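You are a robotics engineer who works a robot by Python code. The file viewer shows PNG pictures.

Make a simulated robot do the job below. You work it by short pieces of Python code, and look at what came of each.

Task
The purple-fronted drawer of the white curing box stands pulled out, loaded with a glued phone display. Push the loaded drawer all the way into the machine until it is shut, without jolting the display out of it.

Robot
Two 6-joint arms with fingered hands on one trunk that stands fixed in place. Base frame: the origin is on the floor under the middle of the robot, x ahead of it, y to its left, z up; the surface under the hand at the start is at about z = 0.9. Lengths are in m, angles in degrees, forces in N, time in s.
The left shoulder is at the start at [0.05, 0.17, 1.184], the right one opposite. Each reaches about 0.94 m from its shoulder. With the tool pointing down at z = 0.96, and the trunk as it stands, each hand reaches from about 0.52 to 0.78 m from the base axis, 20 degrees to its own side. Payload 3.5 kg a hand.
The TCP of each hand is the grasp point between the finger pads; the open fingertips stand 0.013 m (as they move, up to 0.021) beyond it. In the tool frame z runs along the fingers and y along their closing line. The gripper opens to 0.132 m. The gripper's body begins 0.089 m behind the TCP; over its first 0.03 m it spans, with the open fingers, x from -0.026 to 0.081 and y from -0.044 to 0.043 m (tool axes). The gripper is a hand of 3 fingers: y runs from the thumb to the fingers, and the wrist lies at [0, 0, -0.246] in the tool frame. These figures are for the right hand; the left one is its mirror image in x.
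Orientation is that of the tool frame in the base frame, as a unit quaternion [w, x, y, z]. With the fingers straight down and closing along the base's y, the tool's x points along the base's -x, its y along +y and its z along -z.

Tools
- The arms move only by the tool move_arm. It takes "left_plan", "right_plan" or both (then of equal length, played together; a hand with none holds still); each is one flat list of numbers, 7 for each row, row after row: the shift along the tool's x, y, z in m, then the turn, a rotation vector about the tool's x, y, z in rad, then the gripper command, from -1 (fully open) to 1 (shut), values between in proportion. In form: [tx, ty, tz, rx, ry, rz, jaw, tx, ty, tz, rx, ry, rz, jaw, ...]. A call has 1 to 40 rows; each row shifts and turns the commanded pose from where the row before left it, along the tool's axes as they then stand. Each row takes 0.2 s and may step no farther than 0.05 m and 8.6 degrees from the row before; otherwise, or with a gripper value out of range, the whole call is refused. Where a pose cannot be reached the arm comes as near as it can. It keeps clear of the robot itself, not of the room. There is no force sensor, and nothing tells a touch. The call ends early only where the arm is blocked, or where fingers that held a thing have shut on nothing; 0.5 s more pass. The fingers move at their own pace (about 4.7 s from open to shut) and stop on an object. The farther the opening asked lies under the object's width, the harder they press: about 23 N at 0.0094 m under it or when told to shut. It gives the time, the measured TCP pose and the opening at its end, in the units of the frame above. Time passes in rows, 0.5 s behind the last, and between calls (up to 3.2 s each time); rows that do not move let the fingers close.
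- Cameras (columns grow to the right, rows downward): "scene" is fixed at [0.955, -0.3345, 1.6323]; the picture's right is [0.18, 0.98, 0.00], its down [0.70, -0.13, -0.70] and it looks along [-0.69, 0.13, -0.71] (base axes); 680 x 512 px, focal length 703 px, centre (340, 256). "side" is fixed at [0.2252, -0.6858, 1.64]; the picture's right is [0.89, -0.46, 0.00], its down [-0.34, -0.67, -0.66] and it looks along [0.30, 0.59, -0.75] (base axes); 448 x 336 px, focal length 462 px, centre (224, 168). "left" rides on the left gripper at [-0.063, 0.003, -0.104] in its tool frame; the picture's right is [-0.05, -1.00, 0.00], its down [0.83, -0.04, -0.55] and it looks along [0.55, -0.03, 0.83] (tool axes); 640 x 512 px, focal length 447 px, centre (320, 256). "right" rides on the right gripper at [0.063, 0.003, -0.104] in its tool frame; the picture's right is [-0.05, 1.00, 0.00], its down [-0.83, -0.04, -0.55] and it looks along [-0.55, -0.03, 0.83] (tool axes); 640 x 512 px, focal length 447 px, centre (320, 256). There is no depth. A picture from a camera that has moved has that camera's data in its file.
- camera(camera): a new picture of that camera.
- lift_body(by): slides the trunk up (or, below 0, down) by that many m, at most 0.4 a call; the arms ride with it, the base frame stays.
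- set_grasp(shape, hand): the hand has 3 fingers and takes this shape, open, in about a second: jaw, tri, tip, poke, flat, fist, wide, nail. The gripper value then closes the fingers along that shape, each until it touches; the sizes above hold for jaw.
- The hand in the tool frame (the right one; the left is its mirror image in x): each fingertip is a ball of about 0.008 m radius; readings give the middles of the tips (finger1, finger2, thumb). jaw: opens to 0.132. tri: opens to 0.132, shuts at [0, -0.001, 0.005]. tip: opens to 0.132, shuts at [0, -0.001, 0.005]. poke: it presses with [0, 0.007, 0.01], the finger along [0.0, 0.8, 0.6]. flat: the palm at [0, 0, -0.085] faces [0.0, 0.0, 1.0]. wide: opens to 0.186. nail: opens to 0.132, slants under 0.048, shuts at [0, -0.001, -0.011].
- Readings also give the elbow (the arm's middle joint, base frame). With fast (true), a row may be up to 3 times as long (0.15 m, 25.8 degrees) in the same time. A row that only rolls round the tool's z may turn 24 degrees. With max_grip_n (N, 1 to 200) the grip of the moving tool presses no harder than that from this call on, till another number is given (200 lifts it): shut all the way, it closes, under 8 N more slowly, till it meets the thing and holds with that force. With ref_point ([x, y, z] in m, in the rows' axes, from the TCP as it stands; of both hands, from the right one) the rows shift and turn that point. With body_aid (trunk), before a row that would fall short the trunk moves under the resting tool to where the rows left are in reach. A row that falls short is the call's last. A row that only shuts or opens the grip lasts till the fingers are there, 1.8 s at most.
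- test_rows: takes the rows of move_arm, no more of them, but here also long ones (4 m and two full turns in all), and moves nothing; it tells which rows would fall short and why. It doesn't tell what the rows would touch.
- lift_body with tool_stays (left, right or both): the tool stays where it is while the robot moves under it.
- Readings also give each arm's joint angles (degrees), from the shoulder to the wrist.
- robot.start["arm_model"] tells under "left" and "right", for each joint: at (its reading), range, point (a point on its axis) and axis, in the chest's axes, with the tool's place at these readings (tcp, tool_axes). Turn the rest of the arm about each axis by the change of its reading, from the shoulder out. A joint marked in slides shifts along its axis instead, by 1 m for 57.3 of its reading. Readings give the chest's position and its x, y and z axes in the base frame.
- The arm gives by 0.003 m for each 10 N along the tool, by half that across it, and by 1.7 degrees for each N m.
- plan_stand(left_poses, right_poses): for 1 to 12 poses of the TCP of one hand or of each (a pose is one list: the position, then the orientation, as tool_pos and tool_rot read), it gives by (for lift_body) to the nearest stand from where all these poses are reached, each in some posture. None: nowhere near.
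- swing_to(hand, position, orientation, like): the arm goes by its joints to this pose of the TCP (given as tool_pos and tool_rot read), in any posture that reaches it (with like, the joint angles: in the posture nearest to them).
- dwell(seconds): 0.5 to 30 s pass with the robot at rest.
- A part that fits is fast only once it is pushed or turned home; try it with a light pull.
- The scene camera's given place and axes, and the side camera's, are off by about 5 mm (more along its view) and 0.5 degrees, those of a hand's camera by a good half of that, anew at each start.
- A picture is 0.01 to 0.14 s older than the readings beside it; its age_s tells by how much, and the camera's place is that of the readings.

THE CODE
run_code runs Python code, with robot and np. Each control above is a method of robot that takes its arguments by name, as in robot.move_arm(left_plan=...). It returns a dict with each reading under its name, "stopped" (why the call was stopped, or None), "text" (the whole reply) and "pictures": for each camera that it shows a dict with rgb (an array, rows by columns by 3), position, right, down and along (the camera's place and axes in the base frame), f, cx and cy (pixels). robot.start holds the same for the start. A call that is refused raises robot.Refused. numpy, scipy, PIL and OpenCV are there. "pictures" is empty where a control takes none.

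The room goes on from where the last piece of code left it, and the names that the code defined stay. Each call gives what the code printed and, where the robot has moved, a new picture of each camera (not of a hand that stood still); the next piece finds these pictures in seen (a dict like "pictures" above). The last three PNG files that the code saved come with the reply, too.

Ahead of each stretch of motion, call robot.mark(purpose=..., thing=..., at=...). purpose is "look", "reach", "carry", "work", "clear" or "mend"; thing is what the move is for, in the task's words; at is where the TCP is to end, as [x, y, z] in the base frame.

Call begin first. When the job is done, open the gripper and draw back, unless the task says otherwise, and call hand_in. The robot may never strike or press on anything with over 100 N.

Request:
begin()

```text
The code runs in /workdir/runs/start0.
clock: 0.0
left_tool_pos: [0.6604, -0.048, 1.1264]
left_tool_rot: [0.0, 0.001, 1.0, -0.001]
left_finger_gap: 0.1319
left_shape: jaw
left_fingertips: [[-0.0124, 0.0741, 0.005], [0.0121, 0.0738, 0.0055], [-0.0002, -0.0749, 0.0034]]
left_joint angles: [-19.6, 106.3, 0.0, 14.5, 0.0, -106.3, 109.6]
left_elbow: [0.5673, -0.0143, 1.3455]
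right_tool_pos: [0.4578, -0.4903, 1.1808]
right_tool_rot: [0.0, 0.0, 1.0, 0.0]
right_finger_gap: 0.1318
right_shape: jaw
right_fingertips: [[0.0118, 0.0741, 0.0051], [-0.0123, 0.0738, 0.005], [0.0004, -0.0752, 0.0047]]
right_joint angles: [38.1, 115.2, 0.0, 8.7, 0.0, -115.2, -128.1]
right_elbow: [0.3852, -0.435, 1.3853]
trunk travel left (down, up): [-0.669, 0.041]
chest position: [0.0016, -0.0008, 1.1836]
chest axes: [[1.0, 0.0, -0.0009], [0.0, 1.0, 0.0007], [0.0009, -0.0007, 1.0]]
at 0 s; pictures: scene, right, left, side
```

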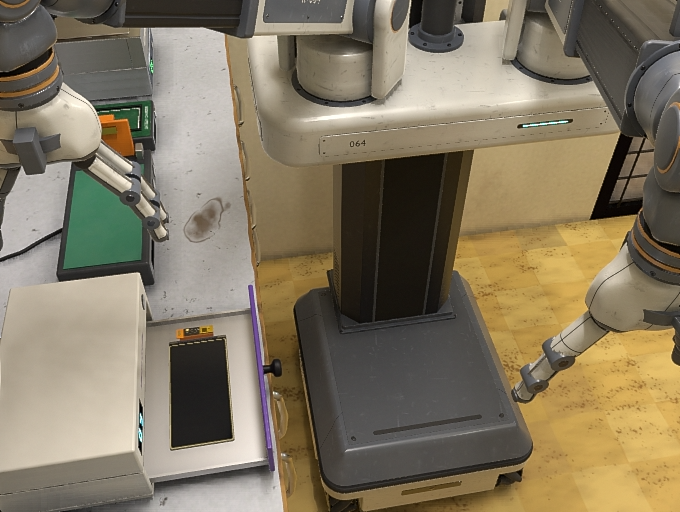

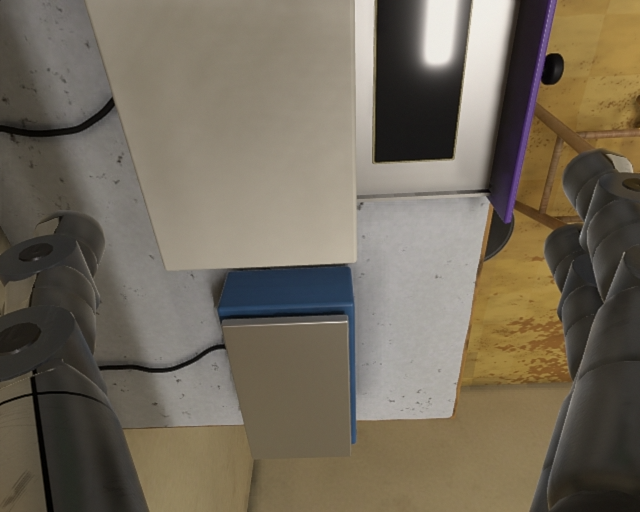

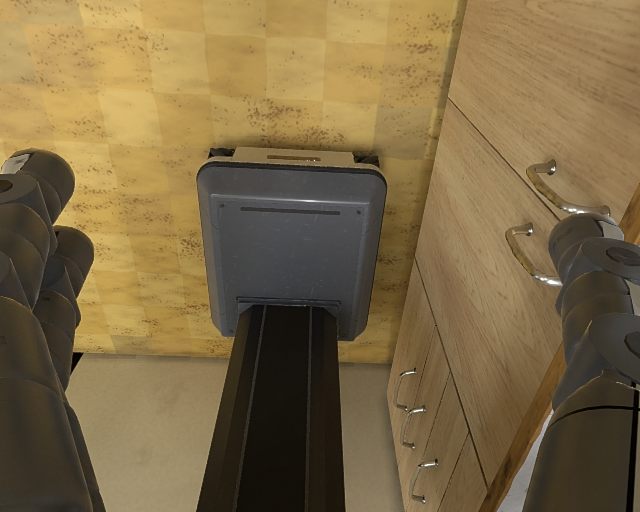

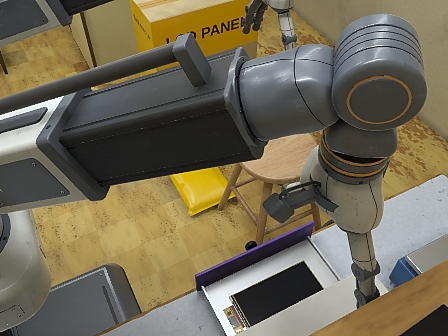

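```python
from PIL import Image
S=robot.start
print(S.keys())
P=S['pictures']
for k,p in P.items():
    print(k,{a:(np.round(b,4).tolist() if a!='rgb' else b.shape) for a,b in p.items()})
print(S['arm_model'])
def crop(p,box,s,name):
    im=Image.fromarray(p['rgb'].astype('uint8')).crop(box); im=im.resize((im.width*s,im.height*s),Image.BICUBIC); im.save(name)
crop(P['scene'],(100,250,320,512),4,'a.png')
crop(P['right'],(320,0,640,280),3,'b.png')
crop(P['side'],(170,190,400,336),5,'c.png')
```

```text
dict_keys(['stopped', 'text', 'clock', 'left_tool_pos', 'left_tool_rot', 'left_finger_gap', 'left_shape', 'left_fingertips', 'left_joint angles', 'left_elbow', 'right_tool_pos', 'right_tool_rot', 'right_finger_gap', 'right_shape', 'right_fingertips', 'right_joint angles', 'right_elbow', 'trunk travel left (down, up)', 'chest position', 'chest axes', 'pictures', 'arm_model'])
scene {'position': [0.955, -0.3345, 1.6323], 'right': [0.1836, 0.983, 0.0], 'down': [0.7025, -0.1312, -0.6995], 'along': [-0.6876, 0.1285, -0.7146], 'f': 703.4, 'cx': 340.0, 'cy': 256.0, 'age_s': 0.04, 'rgb': (512, 680, 3)}
right {'position': [0.3956, -0.4867, 1.2841], 'right': [0.0511, 0.9986, 0.0001], 'down': [0.8306, -0.0426, 0.5553], 'along': [0.5546, -0.0283, -0.8316], 'f': 446.6, 'cx': 320.0, 'cy': 256.0, 'age_s': 0.047, 'rgb': (512, 640, 3)}
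left {'position': [0.723, -0.0437, 1.2304], 'right': [0.0522, -0.9987, -0.0005], 'down': [-0.8307, -0.0436, 0.5549], 'along': [-0.5542, -0.0285, -0.8318], 'f': 446.6, 'cx': 320.0, 'cy': 256.0, 'age_s': 0.044, 'rgb': (512, 640, 3)}
side {'position': [0.2252, -0.6858, 1.64], 'right': [0.8891, -0.4577, 0.0], 'down': [-0.3431, -0.6664, -0.662], 'along': [0.303, 0.5886, -0.7495], 'f': 461.6, 'cx': 224.0, 'cy': 168.0, 'age_s': 0.037, 'rgb': (336, 448, 3)}
{'left': {'at': [-19.63, 106.34, 0.0, 14.5, 0.0, -106.34, 109.62], 'range': [[-107.0, 107.0], [38.0, 138.0], [0.0, 0.0], [0.0, 16.0], [-164.0, 164.0], [-115.0, 115.0], [-172.0, 172.0]], 'point': [[0.049, 0.1707, -0.1293], [0.0489, 0.1708, 0.0007], [0.32, 0.0742, 0.0854], [0.5668, -0.0138, 0.1626], [0.5668, -0.0138, 0.1626], [0.6571, -0.0461, 0.1908], [0.6572, -0.0461, 0.1258]], 'axis': [[-0.0009, 0.0007, 1.0], [-0.3359, -0.9419, 0.0003], [0.0, 0.0, 0.0], [0.9036, -0.3222, 0.2824], [-0.9036, 0.3222, -0.2824], [-0.3359, -0.9419, 0.0003], [-0.0009, 0.0006, 1.0]], 'slides': [False, False, False, True, False, False, False], 'tcp': [0.6573, -0.0462, -0.0555], 'tool_axes': [[-1.0, 0.0001, -0.0009], [0.0001, 1.0, -0.0006], [0.0009, -0.0006, -1.0]]}, 'right': {'at': [38.08, 115.19, 0.0, 8.69, 0.0, -115.17, -128.07], 'range': [[-107.0, 107.0], [38.0, 138.0], [0.0, 0.0], [0.0, 16.0], [-164.0, 164.0], [-115.0, 115.0], [-172.0, 172.0]], 'point': [[0.049, -0.1693, -0.1291], [0.0489, -0.1692, 0.0009], [0.2625, -0.3365, 0.1289], [0.3847, -0.4323, 0.2022], [0.3847, -0.4323, 0.2022], [0.4559, -0.4881, 0.2448], [0.456, -0.4882, 0.1798]], 'axis': [[0.0009, -0.0007, -1.0], [-0.6167, -0.7872, 0.0], [0.0, 0.0, 0.0], [0.7119, -0.5578, 0.4266], [0.7119, -0.5578, 0.4266], [-0.6167, -0.7872, 0.0], [0.0012, -0.0009, -1.0]], 'slides': [False, False, False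, True, False, False, False], 'tcp': [0.4562, -0.4883, -0.0015], 'tool_axes': [[-1.0, 0.0001, -0.0012], [0.0001, 1.0, -0.0009], [0.0012, -0.0009, -1.0]]}}
at 0 s; pictures: a.png, b.png, c.png
```

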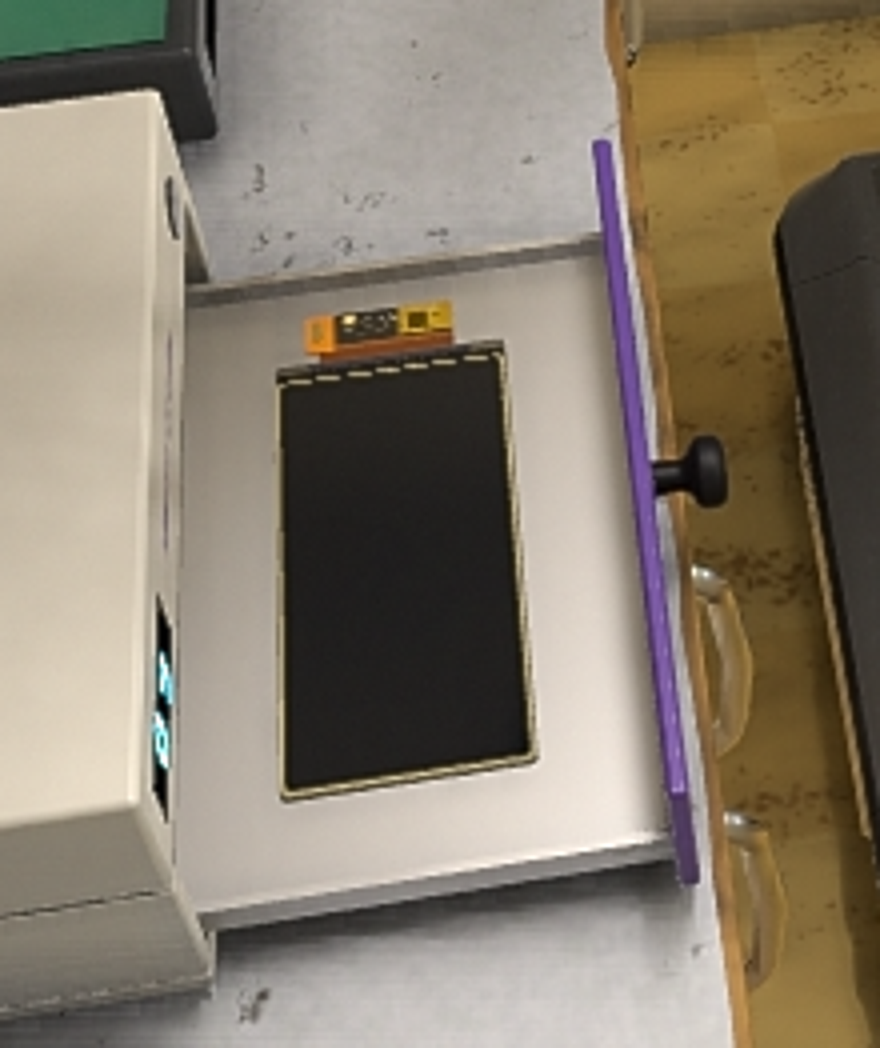

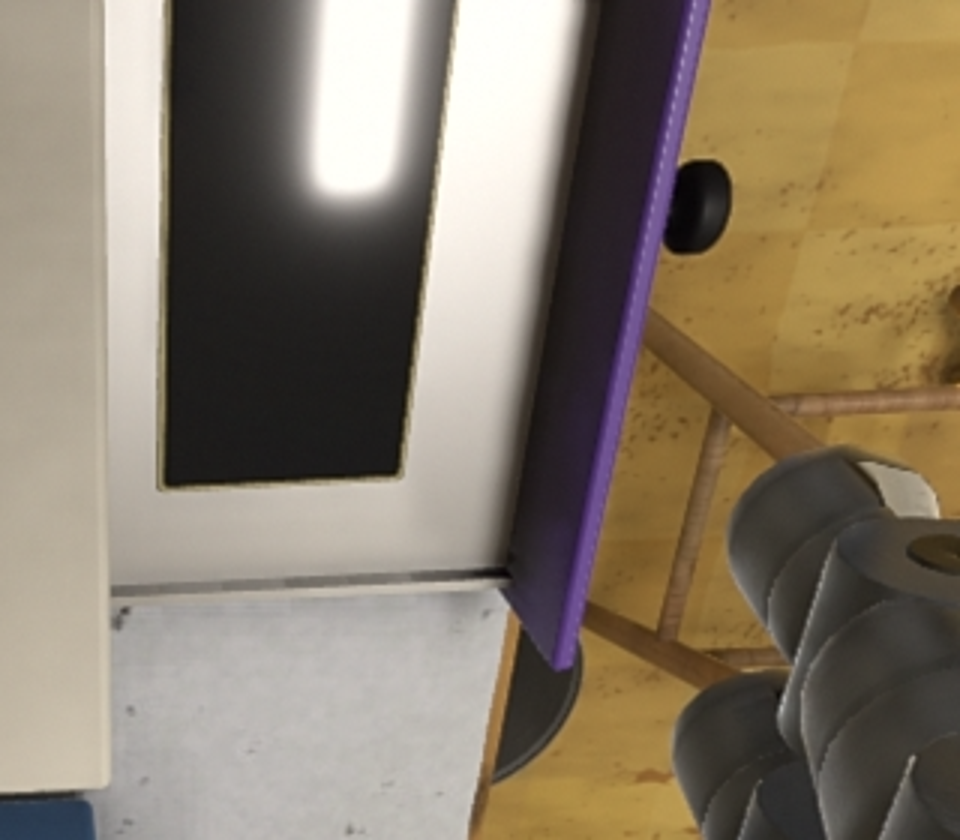

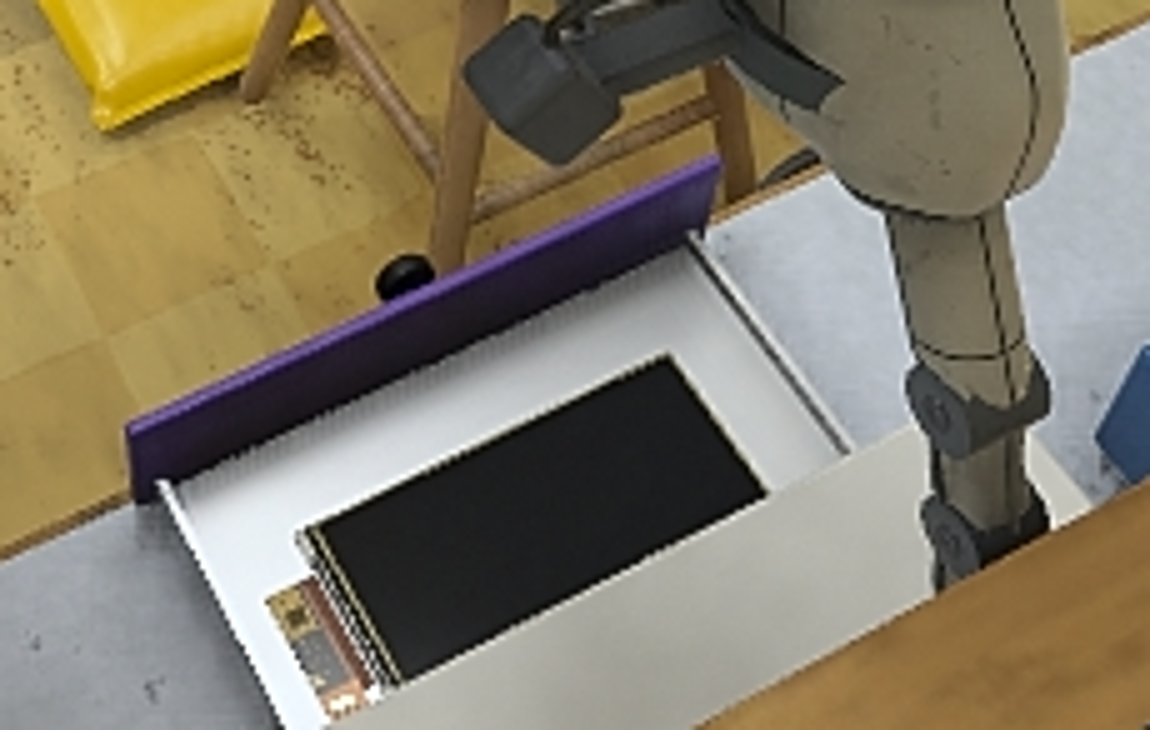

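```python
def ray(p,u,v):
    d=np.array(p['along'])+np.array(p['right'])*(u-p['cx'])/p['f']+np.array(p['down'])*(v-p['cy'])/p['f']
    return np.array(p['position']),d/np.linalg.norm(d)
def tri(obs):
    A=np.zeros((3,3));b=np.zeros(3);rs=[]
    for p,u,v in obs:
        o,d=ray(p,u,v);M=np.eye(3)-np.outer(d,d);A+=M;b+=M@o;rs.append((o,M))
    x=np.linalg.solve(A,b)
    return np.round(x,4),[round(float(np.linalg.norm(M@(x-o))),4) for o,M in rs]
def onz(p,u,v,z):
    o,d=ray(p,u,v);return np.round(o+d*(z-o[2])/d[2],4)
def proj(p,x):
    d=np.array(x)-np.array(p['position']);w=d@np.array(p['along'])
    return (p['cx']+p['f']*(d@np.array(p['right']))/w,p['cy']+p['f']*(d@np.array(p['down']))/w)
sc=lambda u,v:(P['scene'],100+u/4,250+v/4)
rt=lambda u,v:(P['right'],320+u/3,v/3)
sd=lambda u,v:(P['side'],170+u/5,190+v/5)
print('front top far(+x)',tri([sc(679,790),rt(563,665),sd(717,158)]))
print('front top near',tri([sc(602,143),sd(128,428)]))
print('front bottom far',tri([sc(682,882),sd(708,235),rt(503,590)]))
print('knob',tri([sc(708,471),rt(700,206),sd(405,280)]))
print('disp far/front',tri([sc(537,761),rt(403,478),sd(668,353)]))
print('disp far/back',tri([sc(282,802),rt(159,491),sd(770,494)]))
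print('disp near/front',tri([sc(503,341),sd(297,533)]))
print('box top far front',tri([sc(137,800),rt(108,787),sd(1010,385)]),tri([sc(137,800),rt(108,787)]))
print('tray far front',tri([sc(668,834),rt(508,578),sd(692,235)]))
```

```text
front top far(+x) (array([ 0.5792, -0.3416,  0.9686]), [0.0035, 0.0029, 0.0008])
front top near (array([ 0.3493, -0.3392,  0.9679]), [0.0034, 0.0034])
front bottom far (array([ 0.5804, -0.3441,  0.9221]), [0.0033, 0.0015, 0.0018])
knob (array([ 0.4661, -0.322 ,  0.9464]), [0.0046, 0.0042, 0.0023])
disp far/front (array([ 0.5396, -0.3798,  0.9271]), [0.0036, 0.0027, 0.0022])
disp far/back (array([ 0.5391, -0.4466,  0.931 ]), [0.0007, 0.0035, 0.0035])
disp near/front (array([ 0.3901, -0.3786,  0.9272]), [0.0038, 0.0038])
box top far front (array([ 0.584 , -0.471 ,  1.0136]), [0.0041, 0.0015, 0.0055]) (array([ 0.5822, -0.4686,  1.0142]), [0.0012, 0.0012])
tray far front (array([ 0.571 , -0.3464,  0.9319]), [0.0036, 0.0026, 0.001])
at 0 s; pictures: none, as the robot has not moved
```

```python
from scipy.spatial.transform import Rotation as R, Slerp
def Rq(q): return R.from_quat([q[1],q[2],q[3],q[0]])
def rows_from(p0,R0,poses):
    out=[];p=np.array(p0,float);Rc=R0
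    for pp,RR,j in poses:
        out+=list(Rc.inv().apply(np.array(pp)-p))+list((Rc.inv()*RR).as_rotvec())+[j]
        p=np.array(pp,float);Rc=RR
    return [float(x) for x in out]
mj=lambda t:10*t**3-15*t**4+6*t**5
ss=lambda t:3*t**2-2*t**3
a=np.radians(60)
Rp=R.from_matrix(np.array([[-1,0,0],[0,np.cos(a),-np.sin(a)],[0,-np.sin(a),-np.cos(a)]]).T)
p0=np.array(S['left_tool_pos']);R0=Rq(S['left_tool_rot'])
pre=np.array([0.465,-0.272,0.939])
c1=pre+np.array([0.01,0.085,0.015])
sl=Slerp([0,1],R.concatenate([R0,Rp]))
N=24
app=[]
for i in range(1,N+1):
    s=ss(i/N)
    app.append(((1-s)**2*p0+2*s*(1-s)*c1+s*s*pre,sl(s),1.0))
rows=rows_from(p0,R0,app)
print(np.round(np.array(rows).reshape(-1,7),3))
full=app+[(pre+np.array([0,-0.02*k,0]),Rp,1.0) for k in range(1,10)]
print(robot.test_rows(left_plan=rows_from(p0,R0,full))['text'])
print([np.round(Rp.apply(t),4) for t in ([0.012,0.008,0.005],[0,-0.009,0.004])])
```

```text
[[ 0.002 -0.001  0.002  0.005 -0.    -0.     1.   ]
 [ 0.005 -0.004  0.005  0.015 -0.    -0.     1.   ]
 [ 0.008 -0.006  0.008  0.024 -0.    -0.     1.   ]
 [ 0.011 -0.008  0.011  0.033 -0.    -0.     1.   ]
 [ 0.013 -0.009  0.013  0.04  -0.    -0.     1.   ]
 [ 0.014 -0.01   0.015  0.046 -0.    -0.     1.   ]
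 [ 0.015 -0.01   0.016  0.052 -0.    -0.     1.   ]
 [ 0.016 -0.01   0.017  0.056 -0.    -0.     1.   ]
 [ 0.015 -0.01   0.018  0.06  -0.    -0.     1.   ]
 [ 0.015 -0.009  0.018  0.062 -0.    -0.     1.   ]
 [ 0.014 -0.008  0.018  0.064 -0.    -0.     1.   ]
 [ 0.013 -0.007  0.017  0.065 -0.    -0.     1.   ]
 [ 0.011 -0.006  0.016  0.065 -0.    -0.     1.   ]
 [ 0.01  -0.006  0.015  0.064 -0.    -0.     1.   ]
 [ 0.008 -0.005  0.014  0.062 -0.    -0.     1.   ]
 [ 0.007 -0.004  0.013  0.06  -0.    -0.     1.   ]
 [ 0.005 -0.004  0.011  0.056 -0.    -0.     1.   ]
 [ 0.004 -0.003  0.01   0.052 -0.    -0.     1.   ]
 [ 0.003 -0.003  0.008  0.046 -0.    -0.     1.   ]
 [ 0.002 -0.002  0.007  0.04  -0.    -0.     1.   ]
 [ 0.001 -0.002  0.005  0.033 -0.    -0.     1.   ]
 [ 0.001 -0.001  0.004  0.024 -0.    -0.     1.   ]
 [ 0.    -0.001  0.002  0.015 -0.    -0.     1.   ]
 [ 0.    -0.     0.001  0.005 -0.    -0.     1.   ]]
every row is in reach
left fingertips at the last pose, as now bent (base frame): [[0.476, -0.418, 0.873], [0.452, -0.418, 0.873], [0.464, -0.492, 1.002]]
[array([-0.012 , -0.0003, -0.0094]), array([ 0.    , -0.008 ,  0.0058])]
at 0 s; pictures: scene, side
```

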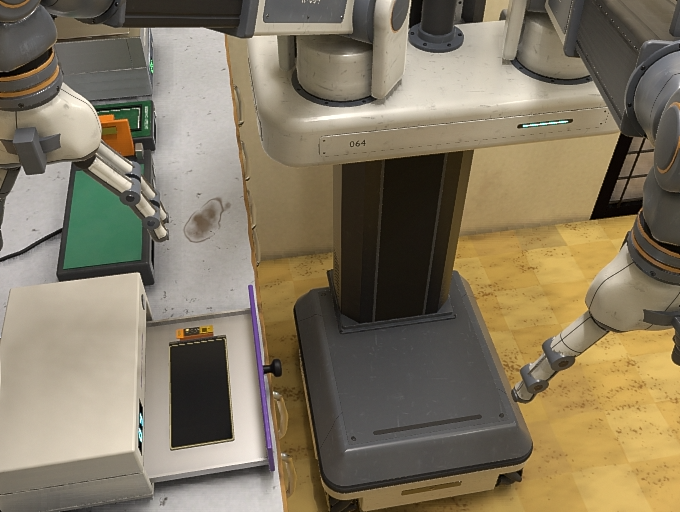

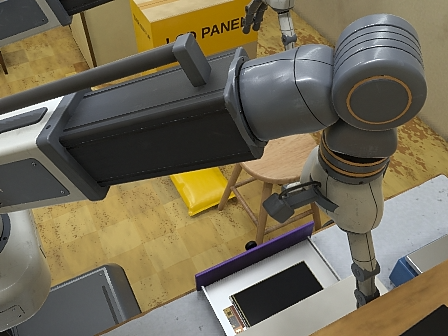

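```python
robot.mark(purpose="reach",thing="knob of the purple-fronted drawer",at=pre.tolist())
r=robot.move_arm(left_plan=rows)
print(r['text'])
Q={k:robot.camera(camera=k)['pictures'][k] for k in ('scene','left','right','side')}
crop(Q['scene'],(200,280,440,480),4,'a.png')
```

```text
clock: 6.0
left_tool_pos: [0.4637, -0.2693, 0.9383]
left_tool_rot: [-0.002, -0.001, 0.868, -0.497]
left_finger_gap: 0.0
left_shape: jaw
left_fingertips: [[-0.0117, 0.0037, 0.0039], [0.0117, 0.0024, 0.0044], [0.0001, -0.0051, 0.0026]]
left_joint angles: [-28.8, 75.8, 0.0, 3.8, 62.8, -58.3, 91.9]
left_elbow: [0.3793, -0.0076, 1.0896]
right_tool_pos: [0.4577, -0.4901, 1.1806]
right_tool_rot: [0.0, 0.0, 1.0, 0.001]
right_finger_gap: 0.1318
right_shape: jaw
right_fingertips: [[0.0118, 0.0741, 0.0051], [-0.0123, 0.0738, 0.005], [0.0004, -0.0752, 0.0047]]
right_joint angles: [38.0, 115.2, 0.0, 8.7, 0.0, -115.2, -128.0]
right_elbow: [0.3852, -0.435, 1.3853]
left joints allow a turn about the tool's z of: [260.0, -80.0]
trunk travel left (down, up): [-0.669, 0.041]
chest position: [0.0013, -0.0009, 1.1836]
chest axes: [[1.0, 0.0, -0.0007], [0.0, 1.0, 0.0007], [0.0007, -0.0007, 1.0]]
at 6 s; pictures: scene, left, side, a.png
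```

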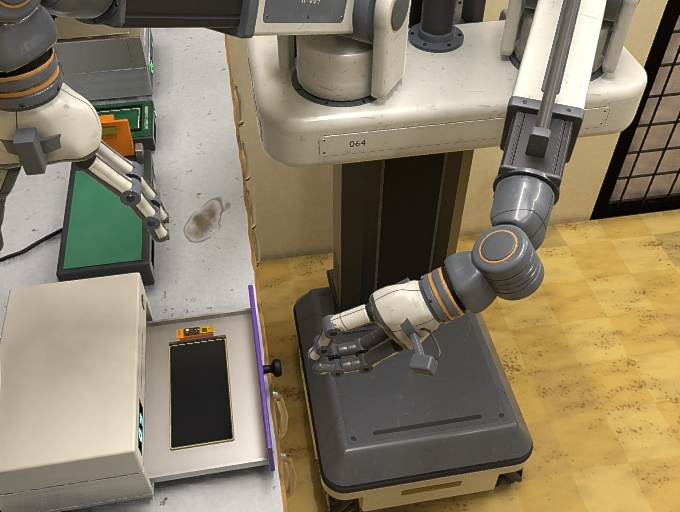

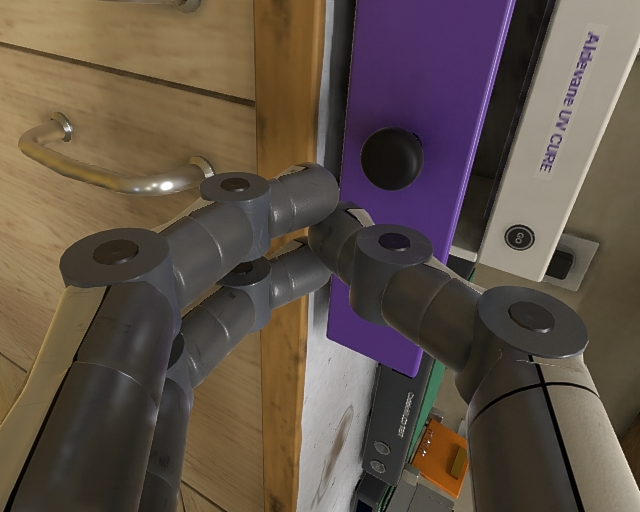

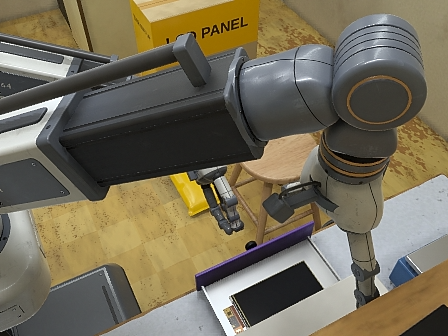

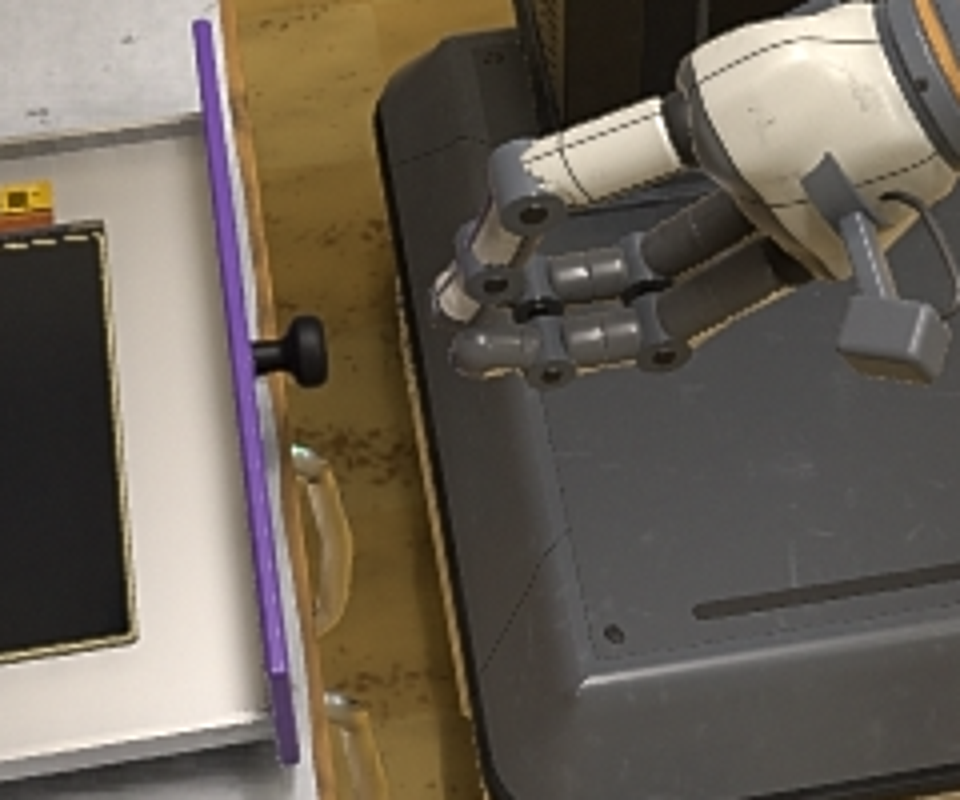

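```python
L=Q['left'];print({k:v for k,v in L.items() if k!='rgb'})
s2=lambda u,v:(Q['scene'],200+u/4,280+v/4)
print('knob',tri([(L,392,158.5),sc(708,471),rt(700,206),sd(405,280)]),tri([(L,392,158.5),rt(700,206)]),tri([(L,392,158.5),sc(708,471)]))
print('front top near',tri([(L,417,376),sc(608,143),sd(127,425)]))
print('box top near front',tri([(L,543,282),sc(158,90)]))
print('GO',tri([(L,520,237),sc(171,205)]))
print('thumb j1',tri([(L,394,241),s2(492,285)]),'j2',tri([(L,532,316),s2(534,214)]))
print('finger j1',tri([(L,235,184),s2(552,376)]),'j2',tri([(L,116,251),s2(664,356)]))
rr=robot.camera(camera='left');print(rr['text'])
pc=np.array(r['left_tool_pos']);Rc=Rq(r['left_tool_rot'])
for t in r['left_fingertips']:
    x=pc+Rc.apply(t);print(np.round(x,4),np.round(proj(L,x),1),np.round((np.array(proj(Q['scene'],x))-[200,280])*4))
def ony(p,u,v,y):
    o,d=ray(p,u,v);return np.round(o+d*(y-o[1])/d[1],4)
for uv in [(417,376),(328,339),(356,0),(512,0)]: print(uv,ony(L,*uv,-0.338))
crop(L,(280,80,480,280),4,'a.png')
```

```text
{'position': array([ 0.5261, -0.1783,  0.9892]), 'right': array([ 0.0572, -0.5046,  0.8614]), 'down': array([-0.8306,  0.4548,  0.3215]), 'along': array([-0.554 , -0.7339, -0.3931]), 'f': 446.6, 'cx': 320.0, 'cy': 256.0, 'age_s': 0.04}
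knob (array([ 0.4671, -0.3205,  0.9417]), [0.0038, 0.0066, 0.0038, 0.0013]) (array([ 0.4704, -0.3206,  0.9389]), [0.0008, 0.0008]) (array([ 0.466 , -0.3188,  0.9421]), [0.0051, 0.0051])
front top near (array([ 0.3506, -0.3384,  0.9648]), [0.0047, 0.0061, 0.0015])
box top near front (array([ 0.3468, -0.4683,  1.0098]), [0.0062, 0.0062])
GO (array([ 0.374 , -0.4683,  0.9869]), [0.0068, 0.0068])
thumb j1 (array([ 0.4682, -0.2644,  0.9646]), [0.0048, 0.0048]) j2 (array([ 0.4691, -0.253 ,  0.9969]), [0.0048, 0.0048])
finger j1 (array([ 0.4805, -0.2476,  0.9323]), [0.0044, 0.0044]) j2 (array([ 0.4821, -0.214 ,  0.9359]), [0.0044, 0.0044])
taken
[ 0.4754 -0.2708  0.9331] [302.7 188. ] [475. 387.]
[ 0.452  -0.2719  0.9341] [304.6 260.3] [458. 322.]
[ 0.4636 -0.2741  0.9414] [333.  230.5] [457. 340.]
(417, 376) [ 0.3568 -0.338   0.9627]
(328, 339) [ 0.3545 -0.338   0.9121]
(356, 0) [ 0.5148 -0.338   0.9108]
(512, 0) [ 0.5191 -0.338   0.9619]
at 6 s; pictures: a.png
```

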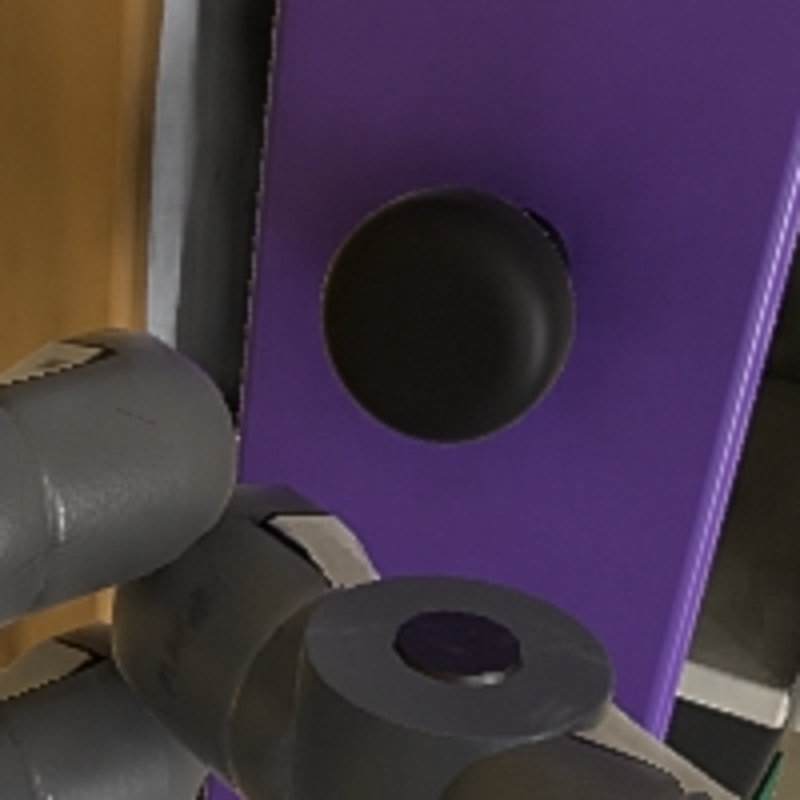

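```python
steps=[.002,.004,.005,.005,.005,.004,.003,.003,.003,.003,.004,.005,.006]+[.007]*11+[.006,.005,.004,.003,.003,.002,.002,.001]
ys=np.cumsum(steps);print(len(steps),ys[-1])
poses=[]
for d in ys:
    k=ss(min(1,d/0.025))
    poses.append((np.array([pc[0]+k*(0.4685-pc[0]),pc[1]-d,pc[2]+k*(0.9375-pc[2])]),Rc,1.0))
robot.mark(purpose="work",thing="purple-fronted drawer, pushed shut",at=np.round(poses[-1][0],4).tolist())
r2=robot.move_arm(left_plan=rows_from(pc,Rc,poses))
print(r2['text'])
Q2={k:robot.camera(camera=k)['pictures'][k] for k in ('scene','left','right','side')}
crop(Q2['scene'],(80,260,300,512),4,'a.png')
crop(Q2['right'],(280,0,520,280),4,'b.png')
```

```text
32 0.15500000000000008
clock: 12.9
left_tool_pos: [0.4686, -0.4246, 0.9396]
left_tool_rot: [-0.002, -0.001, 0.868, -0.497]
left_finger_gap: 0.0
left_shape: jaw
left_fingertips: [[-0.0116, 0.0028, 0.0052], [0.0128, 0.003, 0.006], [0.0001, -0.0051, 0.0026]]
left_joint angles: [-42.4, 78.1, 0.0, 9.1, 59.5, -47.7, 102.4]
left_elbow: [0.3949, -0.147, 1.0854]
right_tool_pos: [0.4578, -0.4903, 1.1805]
right_tool_rot: [0.0, 0.0, 1.0, 0.001]
right_finger_gap: 0.1318
right_shape: jaw
right_fingertips: [[0.0118, 0.0741, 0.0051], [-0.0123, 0.0738, 0.005], [0.0004, -0.0752, 0.0047]]
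right_joint angles: [38.0, 115.2, 0.0, 8.7, 0.0, -115.2, -128.0]
right_elbow: [0.3852, -0.435, 1.3853]
left joints allow a turn about the tool's z of: [270.0, -70.0]
trunk travel left (down, up): [-0.669, 0.041]
chest position: [0.0014, -0.001, 1.1836]
chest axes: [[1.0, 0.0, -0.0008], [0.0, 1.0, 0.0009], [0.0008, -0.0009, 1.0]]
at 16 s; pictures: scene, left, side, a.png, b.png
```

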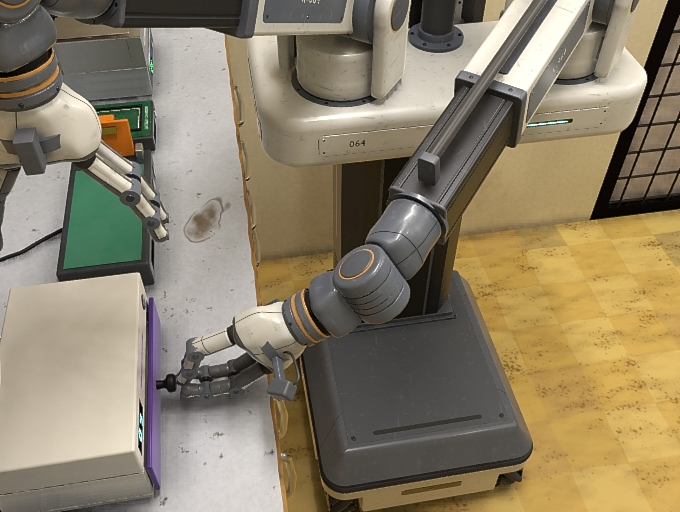

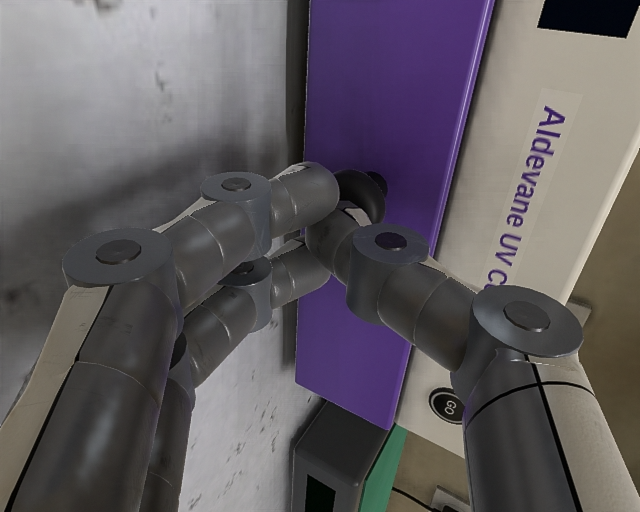

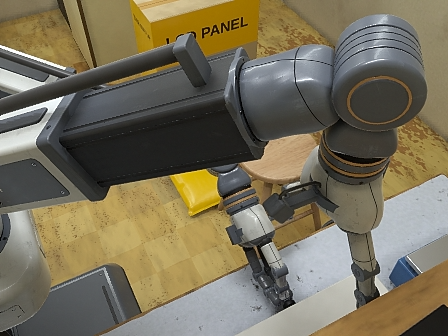

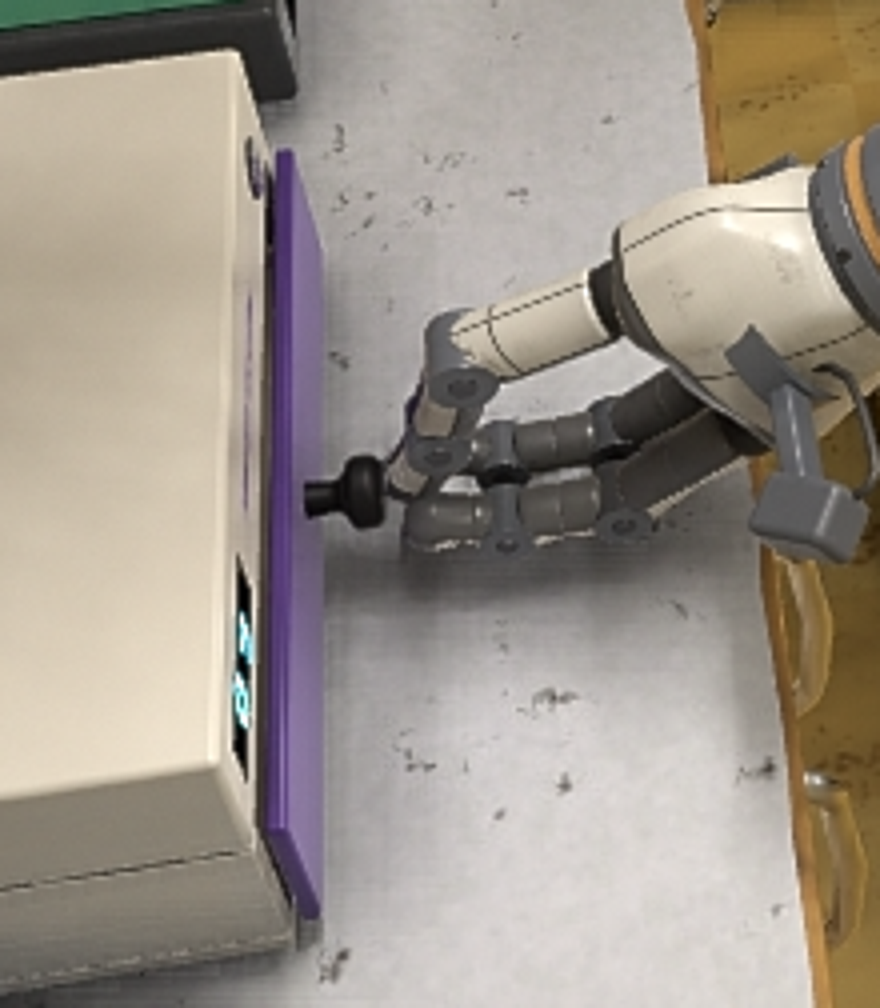

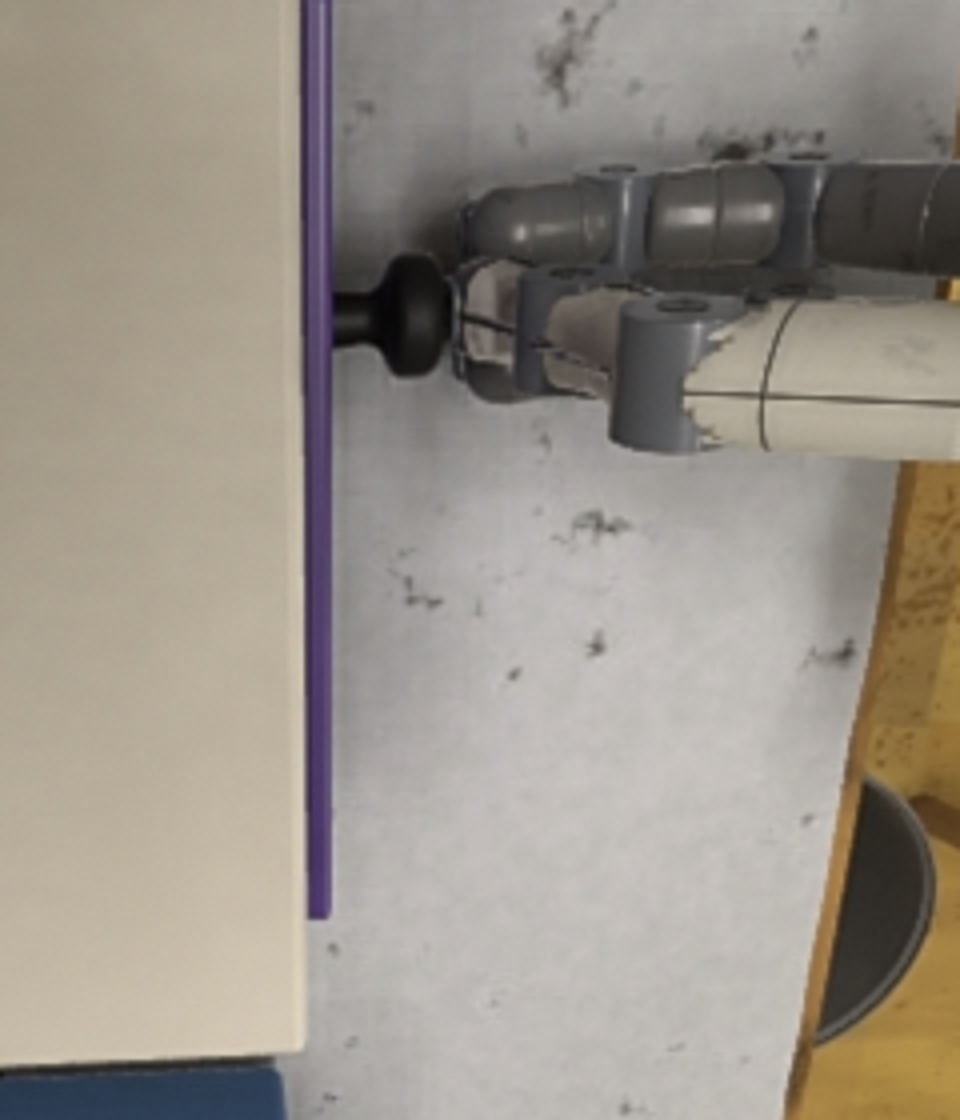

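```python
crop(Q2['scene'],(130,440,180,505),14,'a.png')
crop(Q2['scene'],(128,280,178,345),14,'b.png')
crop(Q2['left'],(340,330,470,460),7,'c.png')
s3=lambda u,v:(Q2['scene'],80+u/4,260+v/4)
print('panel back top far',onz(*s3(266,828),0.968),'front',onz(*s3(286,828),0.968),'box',onz(*s3(252,848),0.968), onz(*s3(217,762),1.014))
print('panel back top near',onz(*s3(277,151),0.968),'box',onz(*s3(238,50),1.014))
print(robot.camera(camera='left')['pictures']['left']['position'],Q2['left']['position'],L['position'])
```

```text
panel back top far [ 0.576  -0.4648  0.968 ] front [ 0.577  -0.4597  0.968 ] box [ 0.581  -0.4682  0.968 ] [ 0.5825 -0.4675  1.014 ]
panel back top near [ 0.3438 -0.4626  0.968 ] box [ 0.3431 -0.4654  1.014 ]
[ 0.5316 -0.3339  0.988 ] [ 0.5316 -0.3338  0.9881] [ 0.5261 -0.1783  0.9892]
at 18 s; pictures: a.png, b.png, c.png
```

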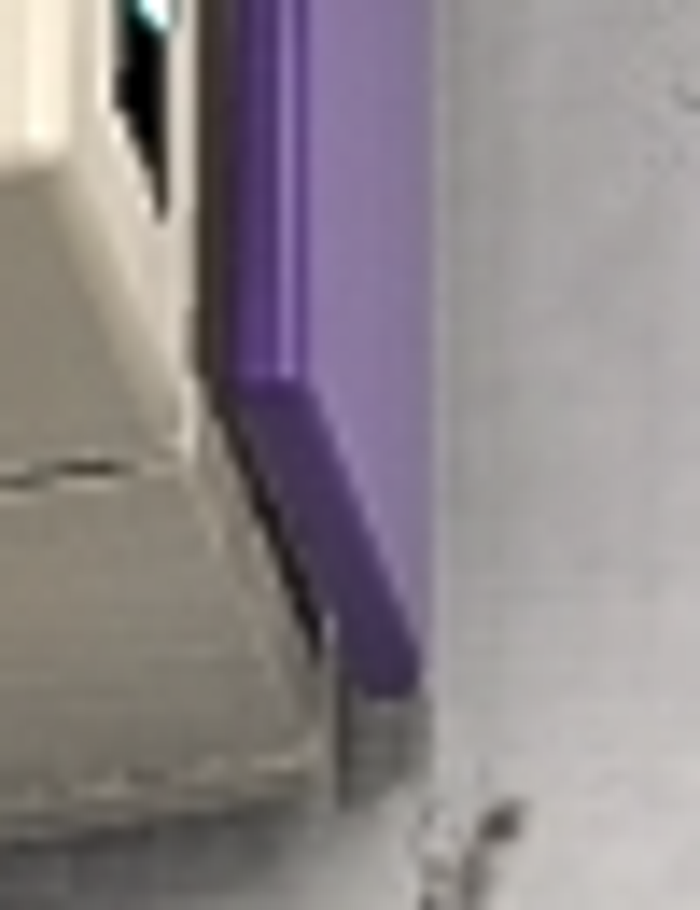

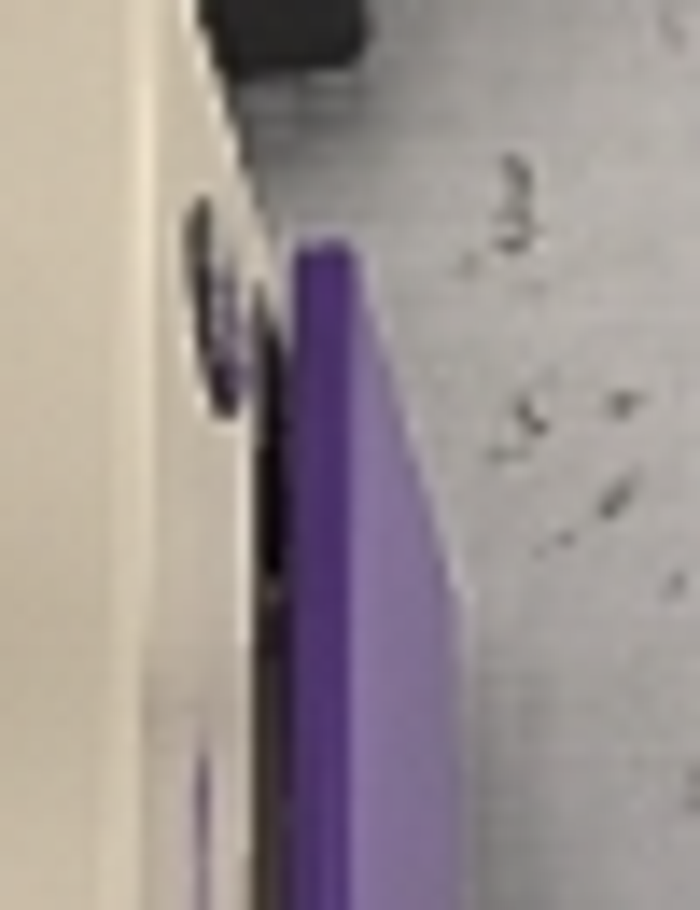

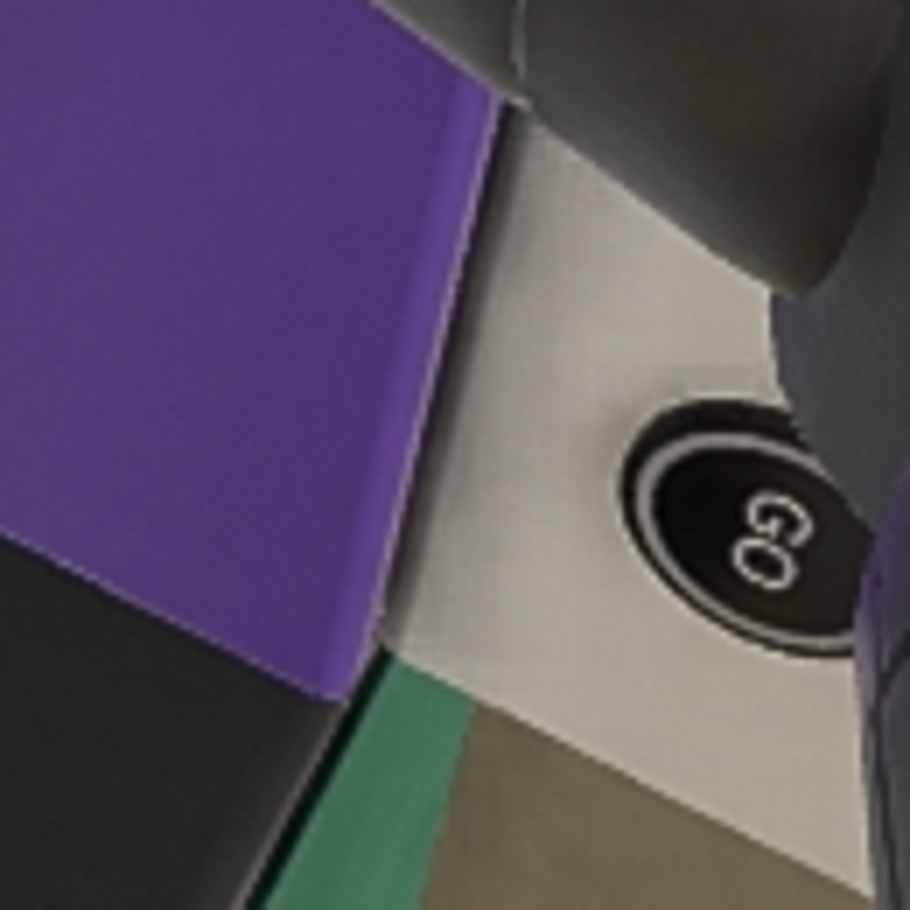

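```python
pe=poses[-1][0].copy()
ps=[(pe+np.array([0,-d,0]),Rc,1.0) for d in np.cumsum([.001,.0015,.001,.001,.001])]
robot.mark(purpose="work",thing="purple-fronted drawer, pressed home",at=np.round(ps[-1][0],4).tolist())
r3=robot.move_arm(left_plan=rows_from(pe,Rc,ps))
print(r3['text'])
Q3={k:robot.camera(camera=k)['pictures'][k] for k in ('scene','left','right','side')}
def pair(k,box,s,name,Qs):
    ims=[Image.fromarray(q[k]['rgb'].astype('uint8')).crop(box) for q in Qs]
    ims=[i.resize((i.width*s,i.height*s),Image.BICUBIC) for i in ims]
    Image.fromarray(np.hstack([np.array(i) for i in ims])).save(name)
pair('scene',(120,270,210,510),5,'a.png',[Q2,Q3])
pair('right',(330,30,430,280),5,'b.png',[Q2,Q3])
```

```text
clock: 19.5
left_tool_pos: [0.4681, -0.4306, 0.9394]
left_tool_rot: [-0.002, -0.001, 0.868, -0.497]
left_finger_gap: 0.0
left_shape: jaw
left_fingertips: [[-0.0122, 0.0014, 0.004], [0.012, 0.0021, 0.0038], [-0.0004, -0.0007, 0.0012]]
left_joint angles: [-42.7, 78.3, 0.0, 9.3, 59.4, -47.5, 102.8]
left_elbow: [0.3978, -0.1508, 1.0857]
right_tool_pos: [0.4576, -0.4902, 1.1806]
right_tool_rot: [0.0, 0.0, 1.0, 0.001]
right_finger_gap: 0.1318
right_shape: jaw
right_fingertips: [[0.0118, 0.0741, 0.0051], [-0.0123, 0.0738, 0.005], [0.0004, -0.0752, 0.0047]]
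right_joint angles: [38.0, 115.2, 0.0, 8.7, 0.0, -115.2, -128.0]
right_elbow: [0.3852, -0.435, 1.3853]
left joints allow a turn about the tool's z of: [270.0, -70.0]
trunk travel left (down, up): [-0.669, 0.041]
chest position: [0.0013, -0.0009, 1.1836]
chest axes: [[1.0, 0.0, -0.0007], [0.0, 1.0, 0.0008], [0.0007, -0.0008, 1.0]]
at 20 s; pictures: scene, left, side, a.png, b.png
```

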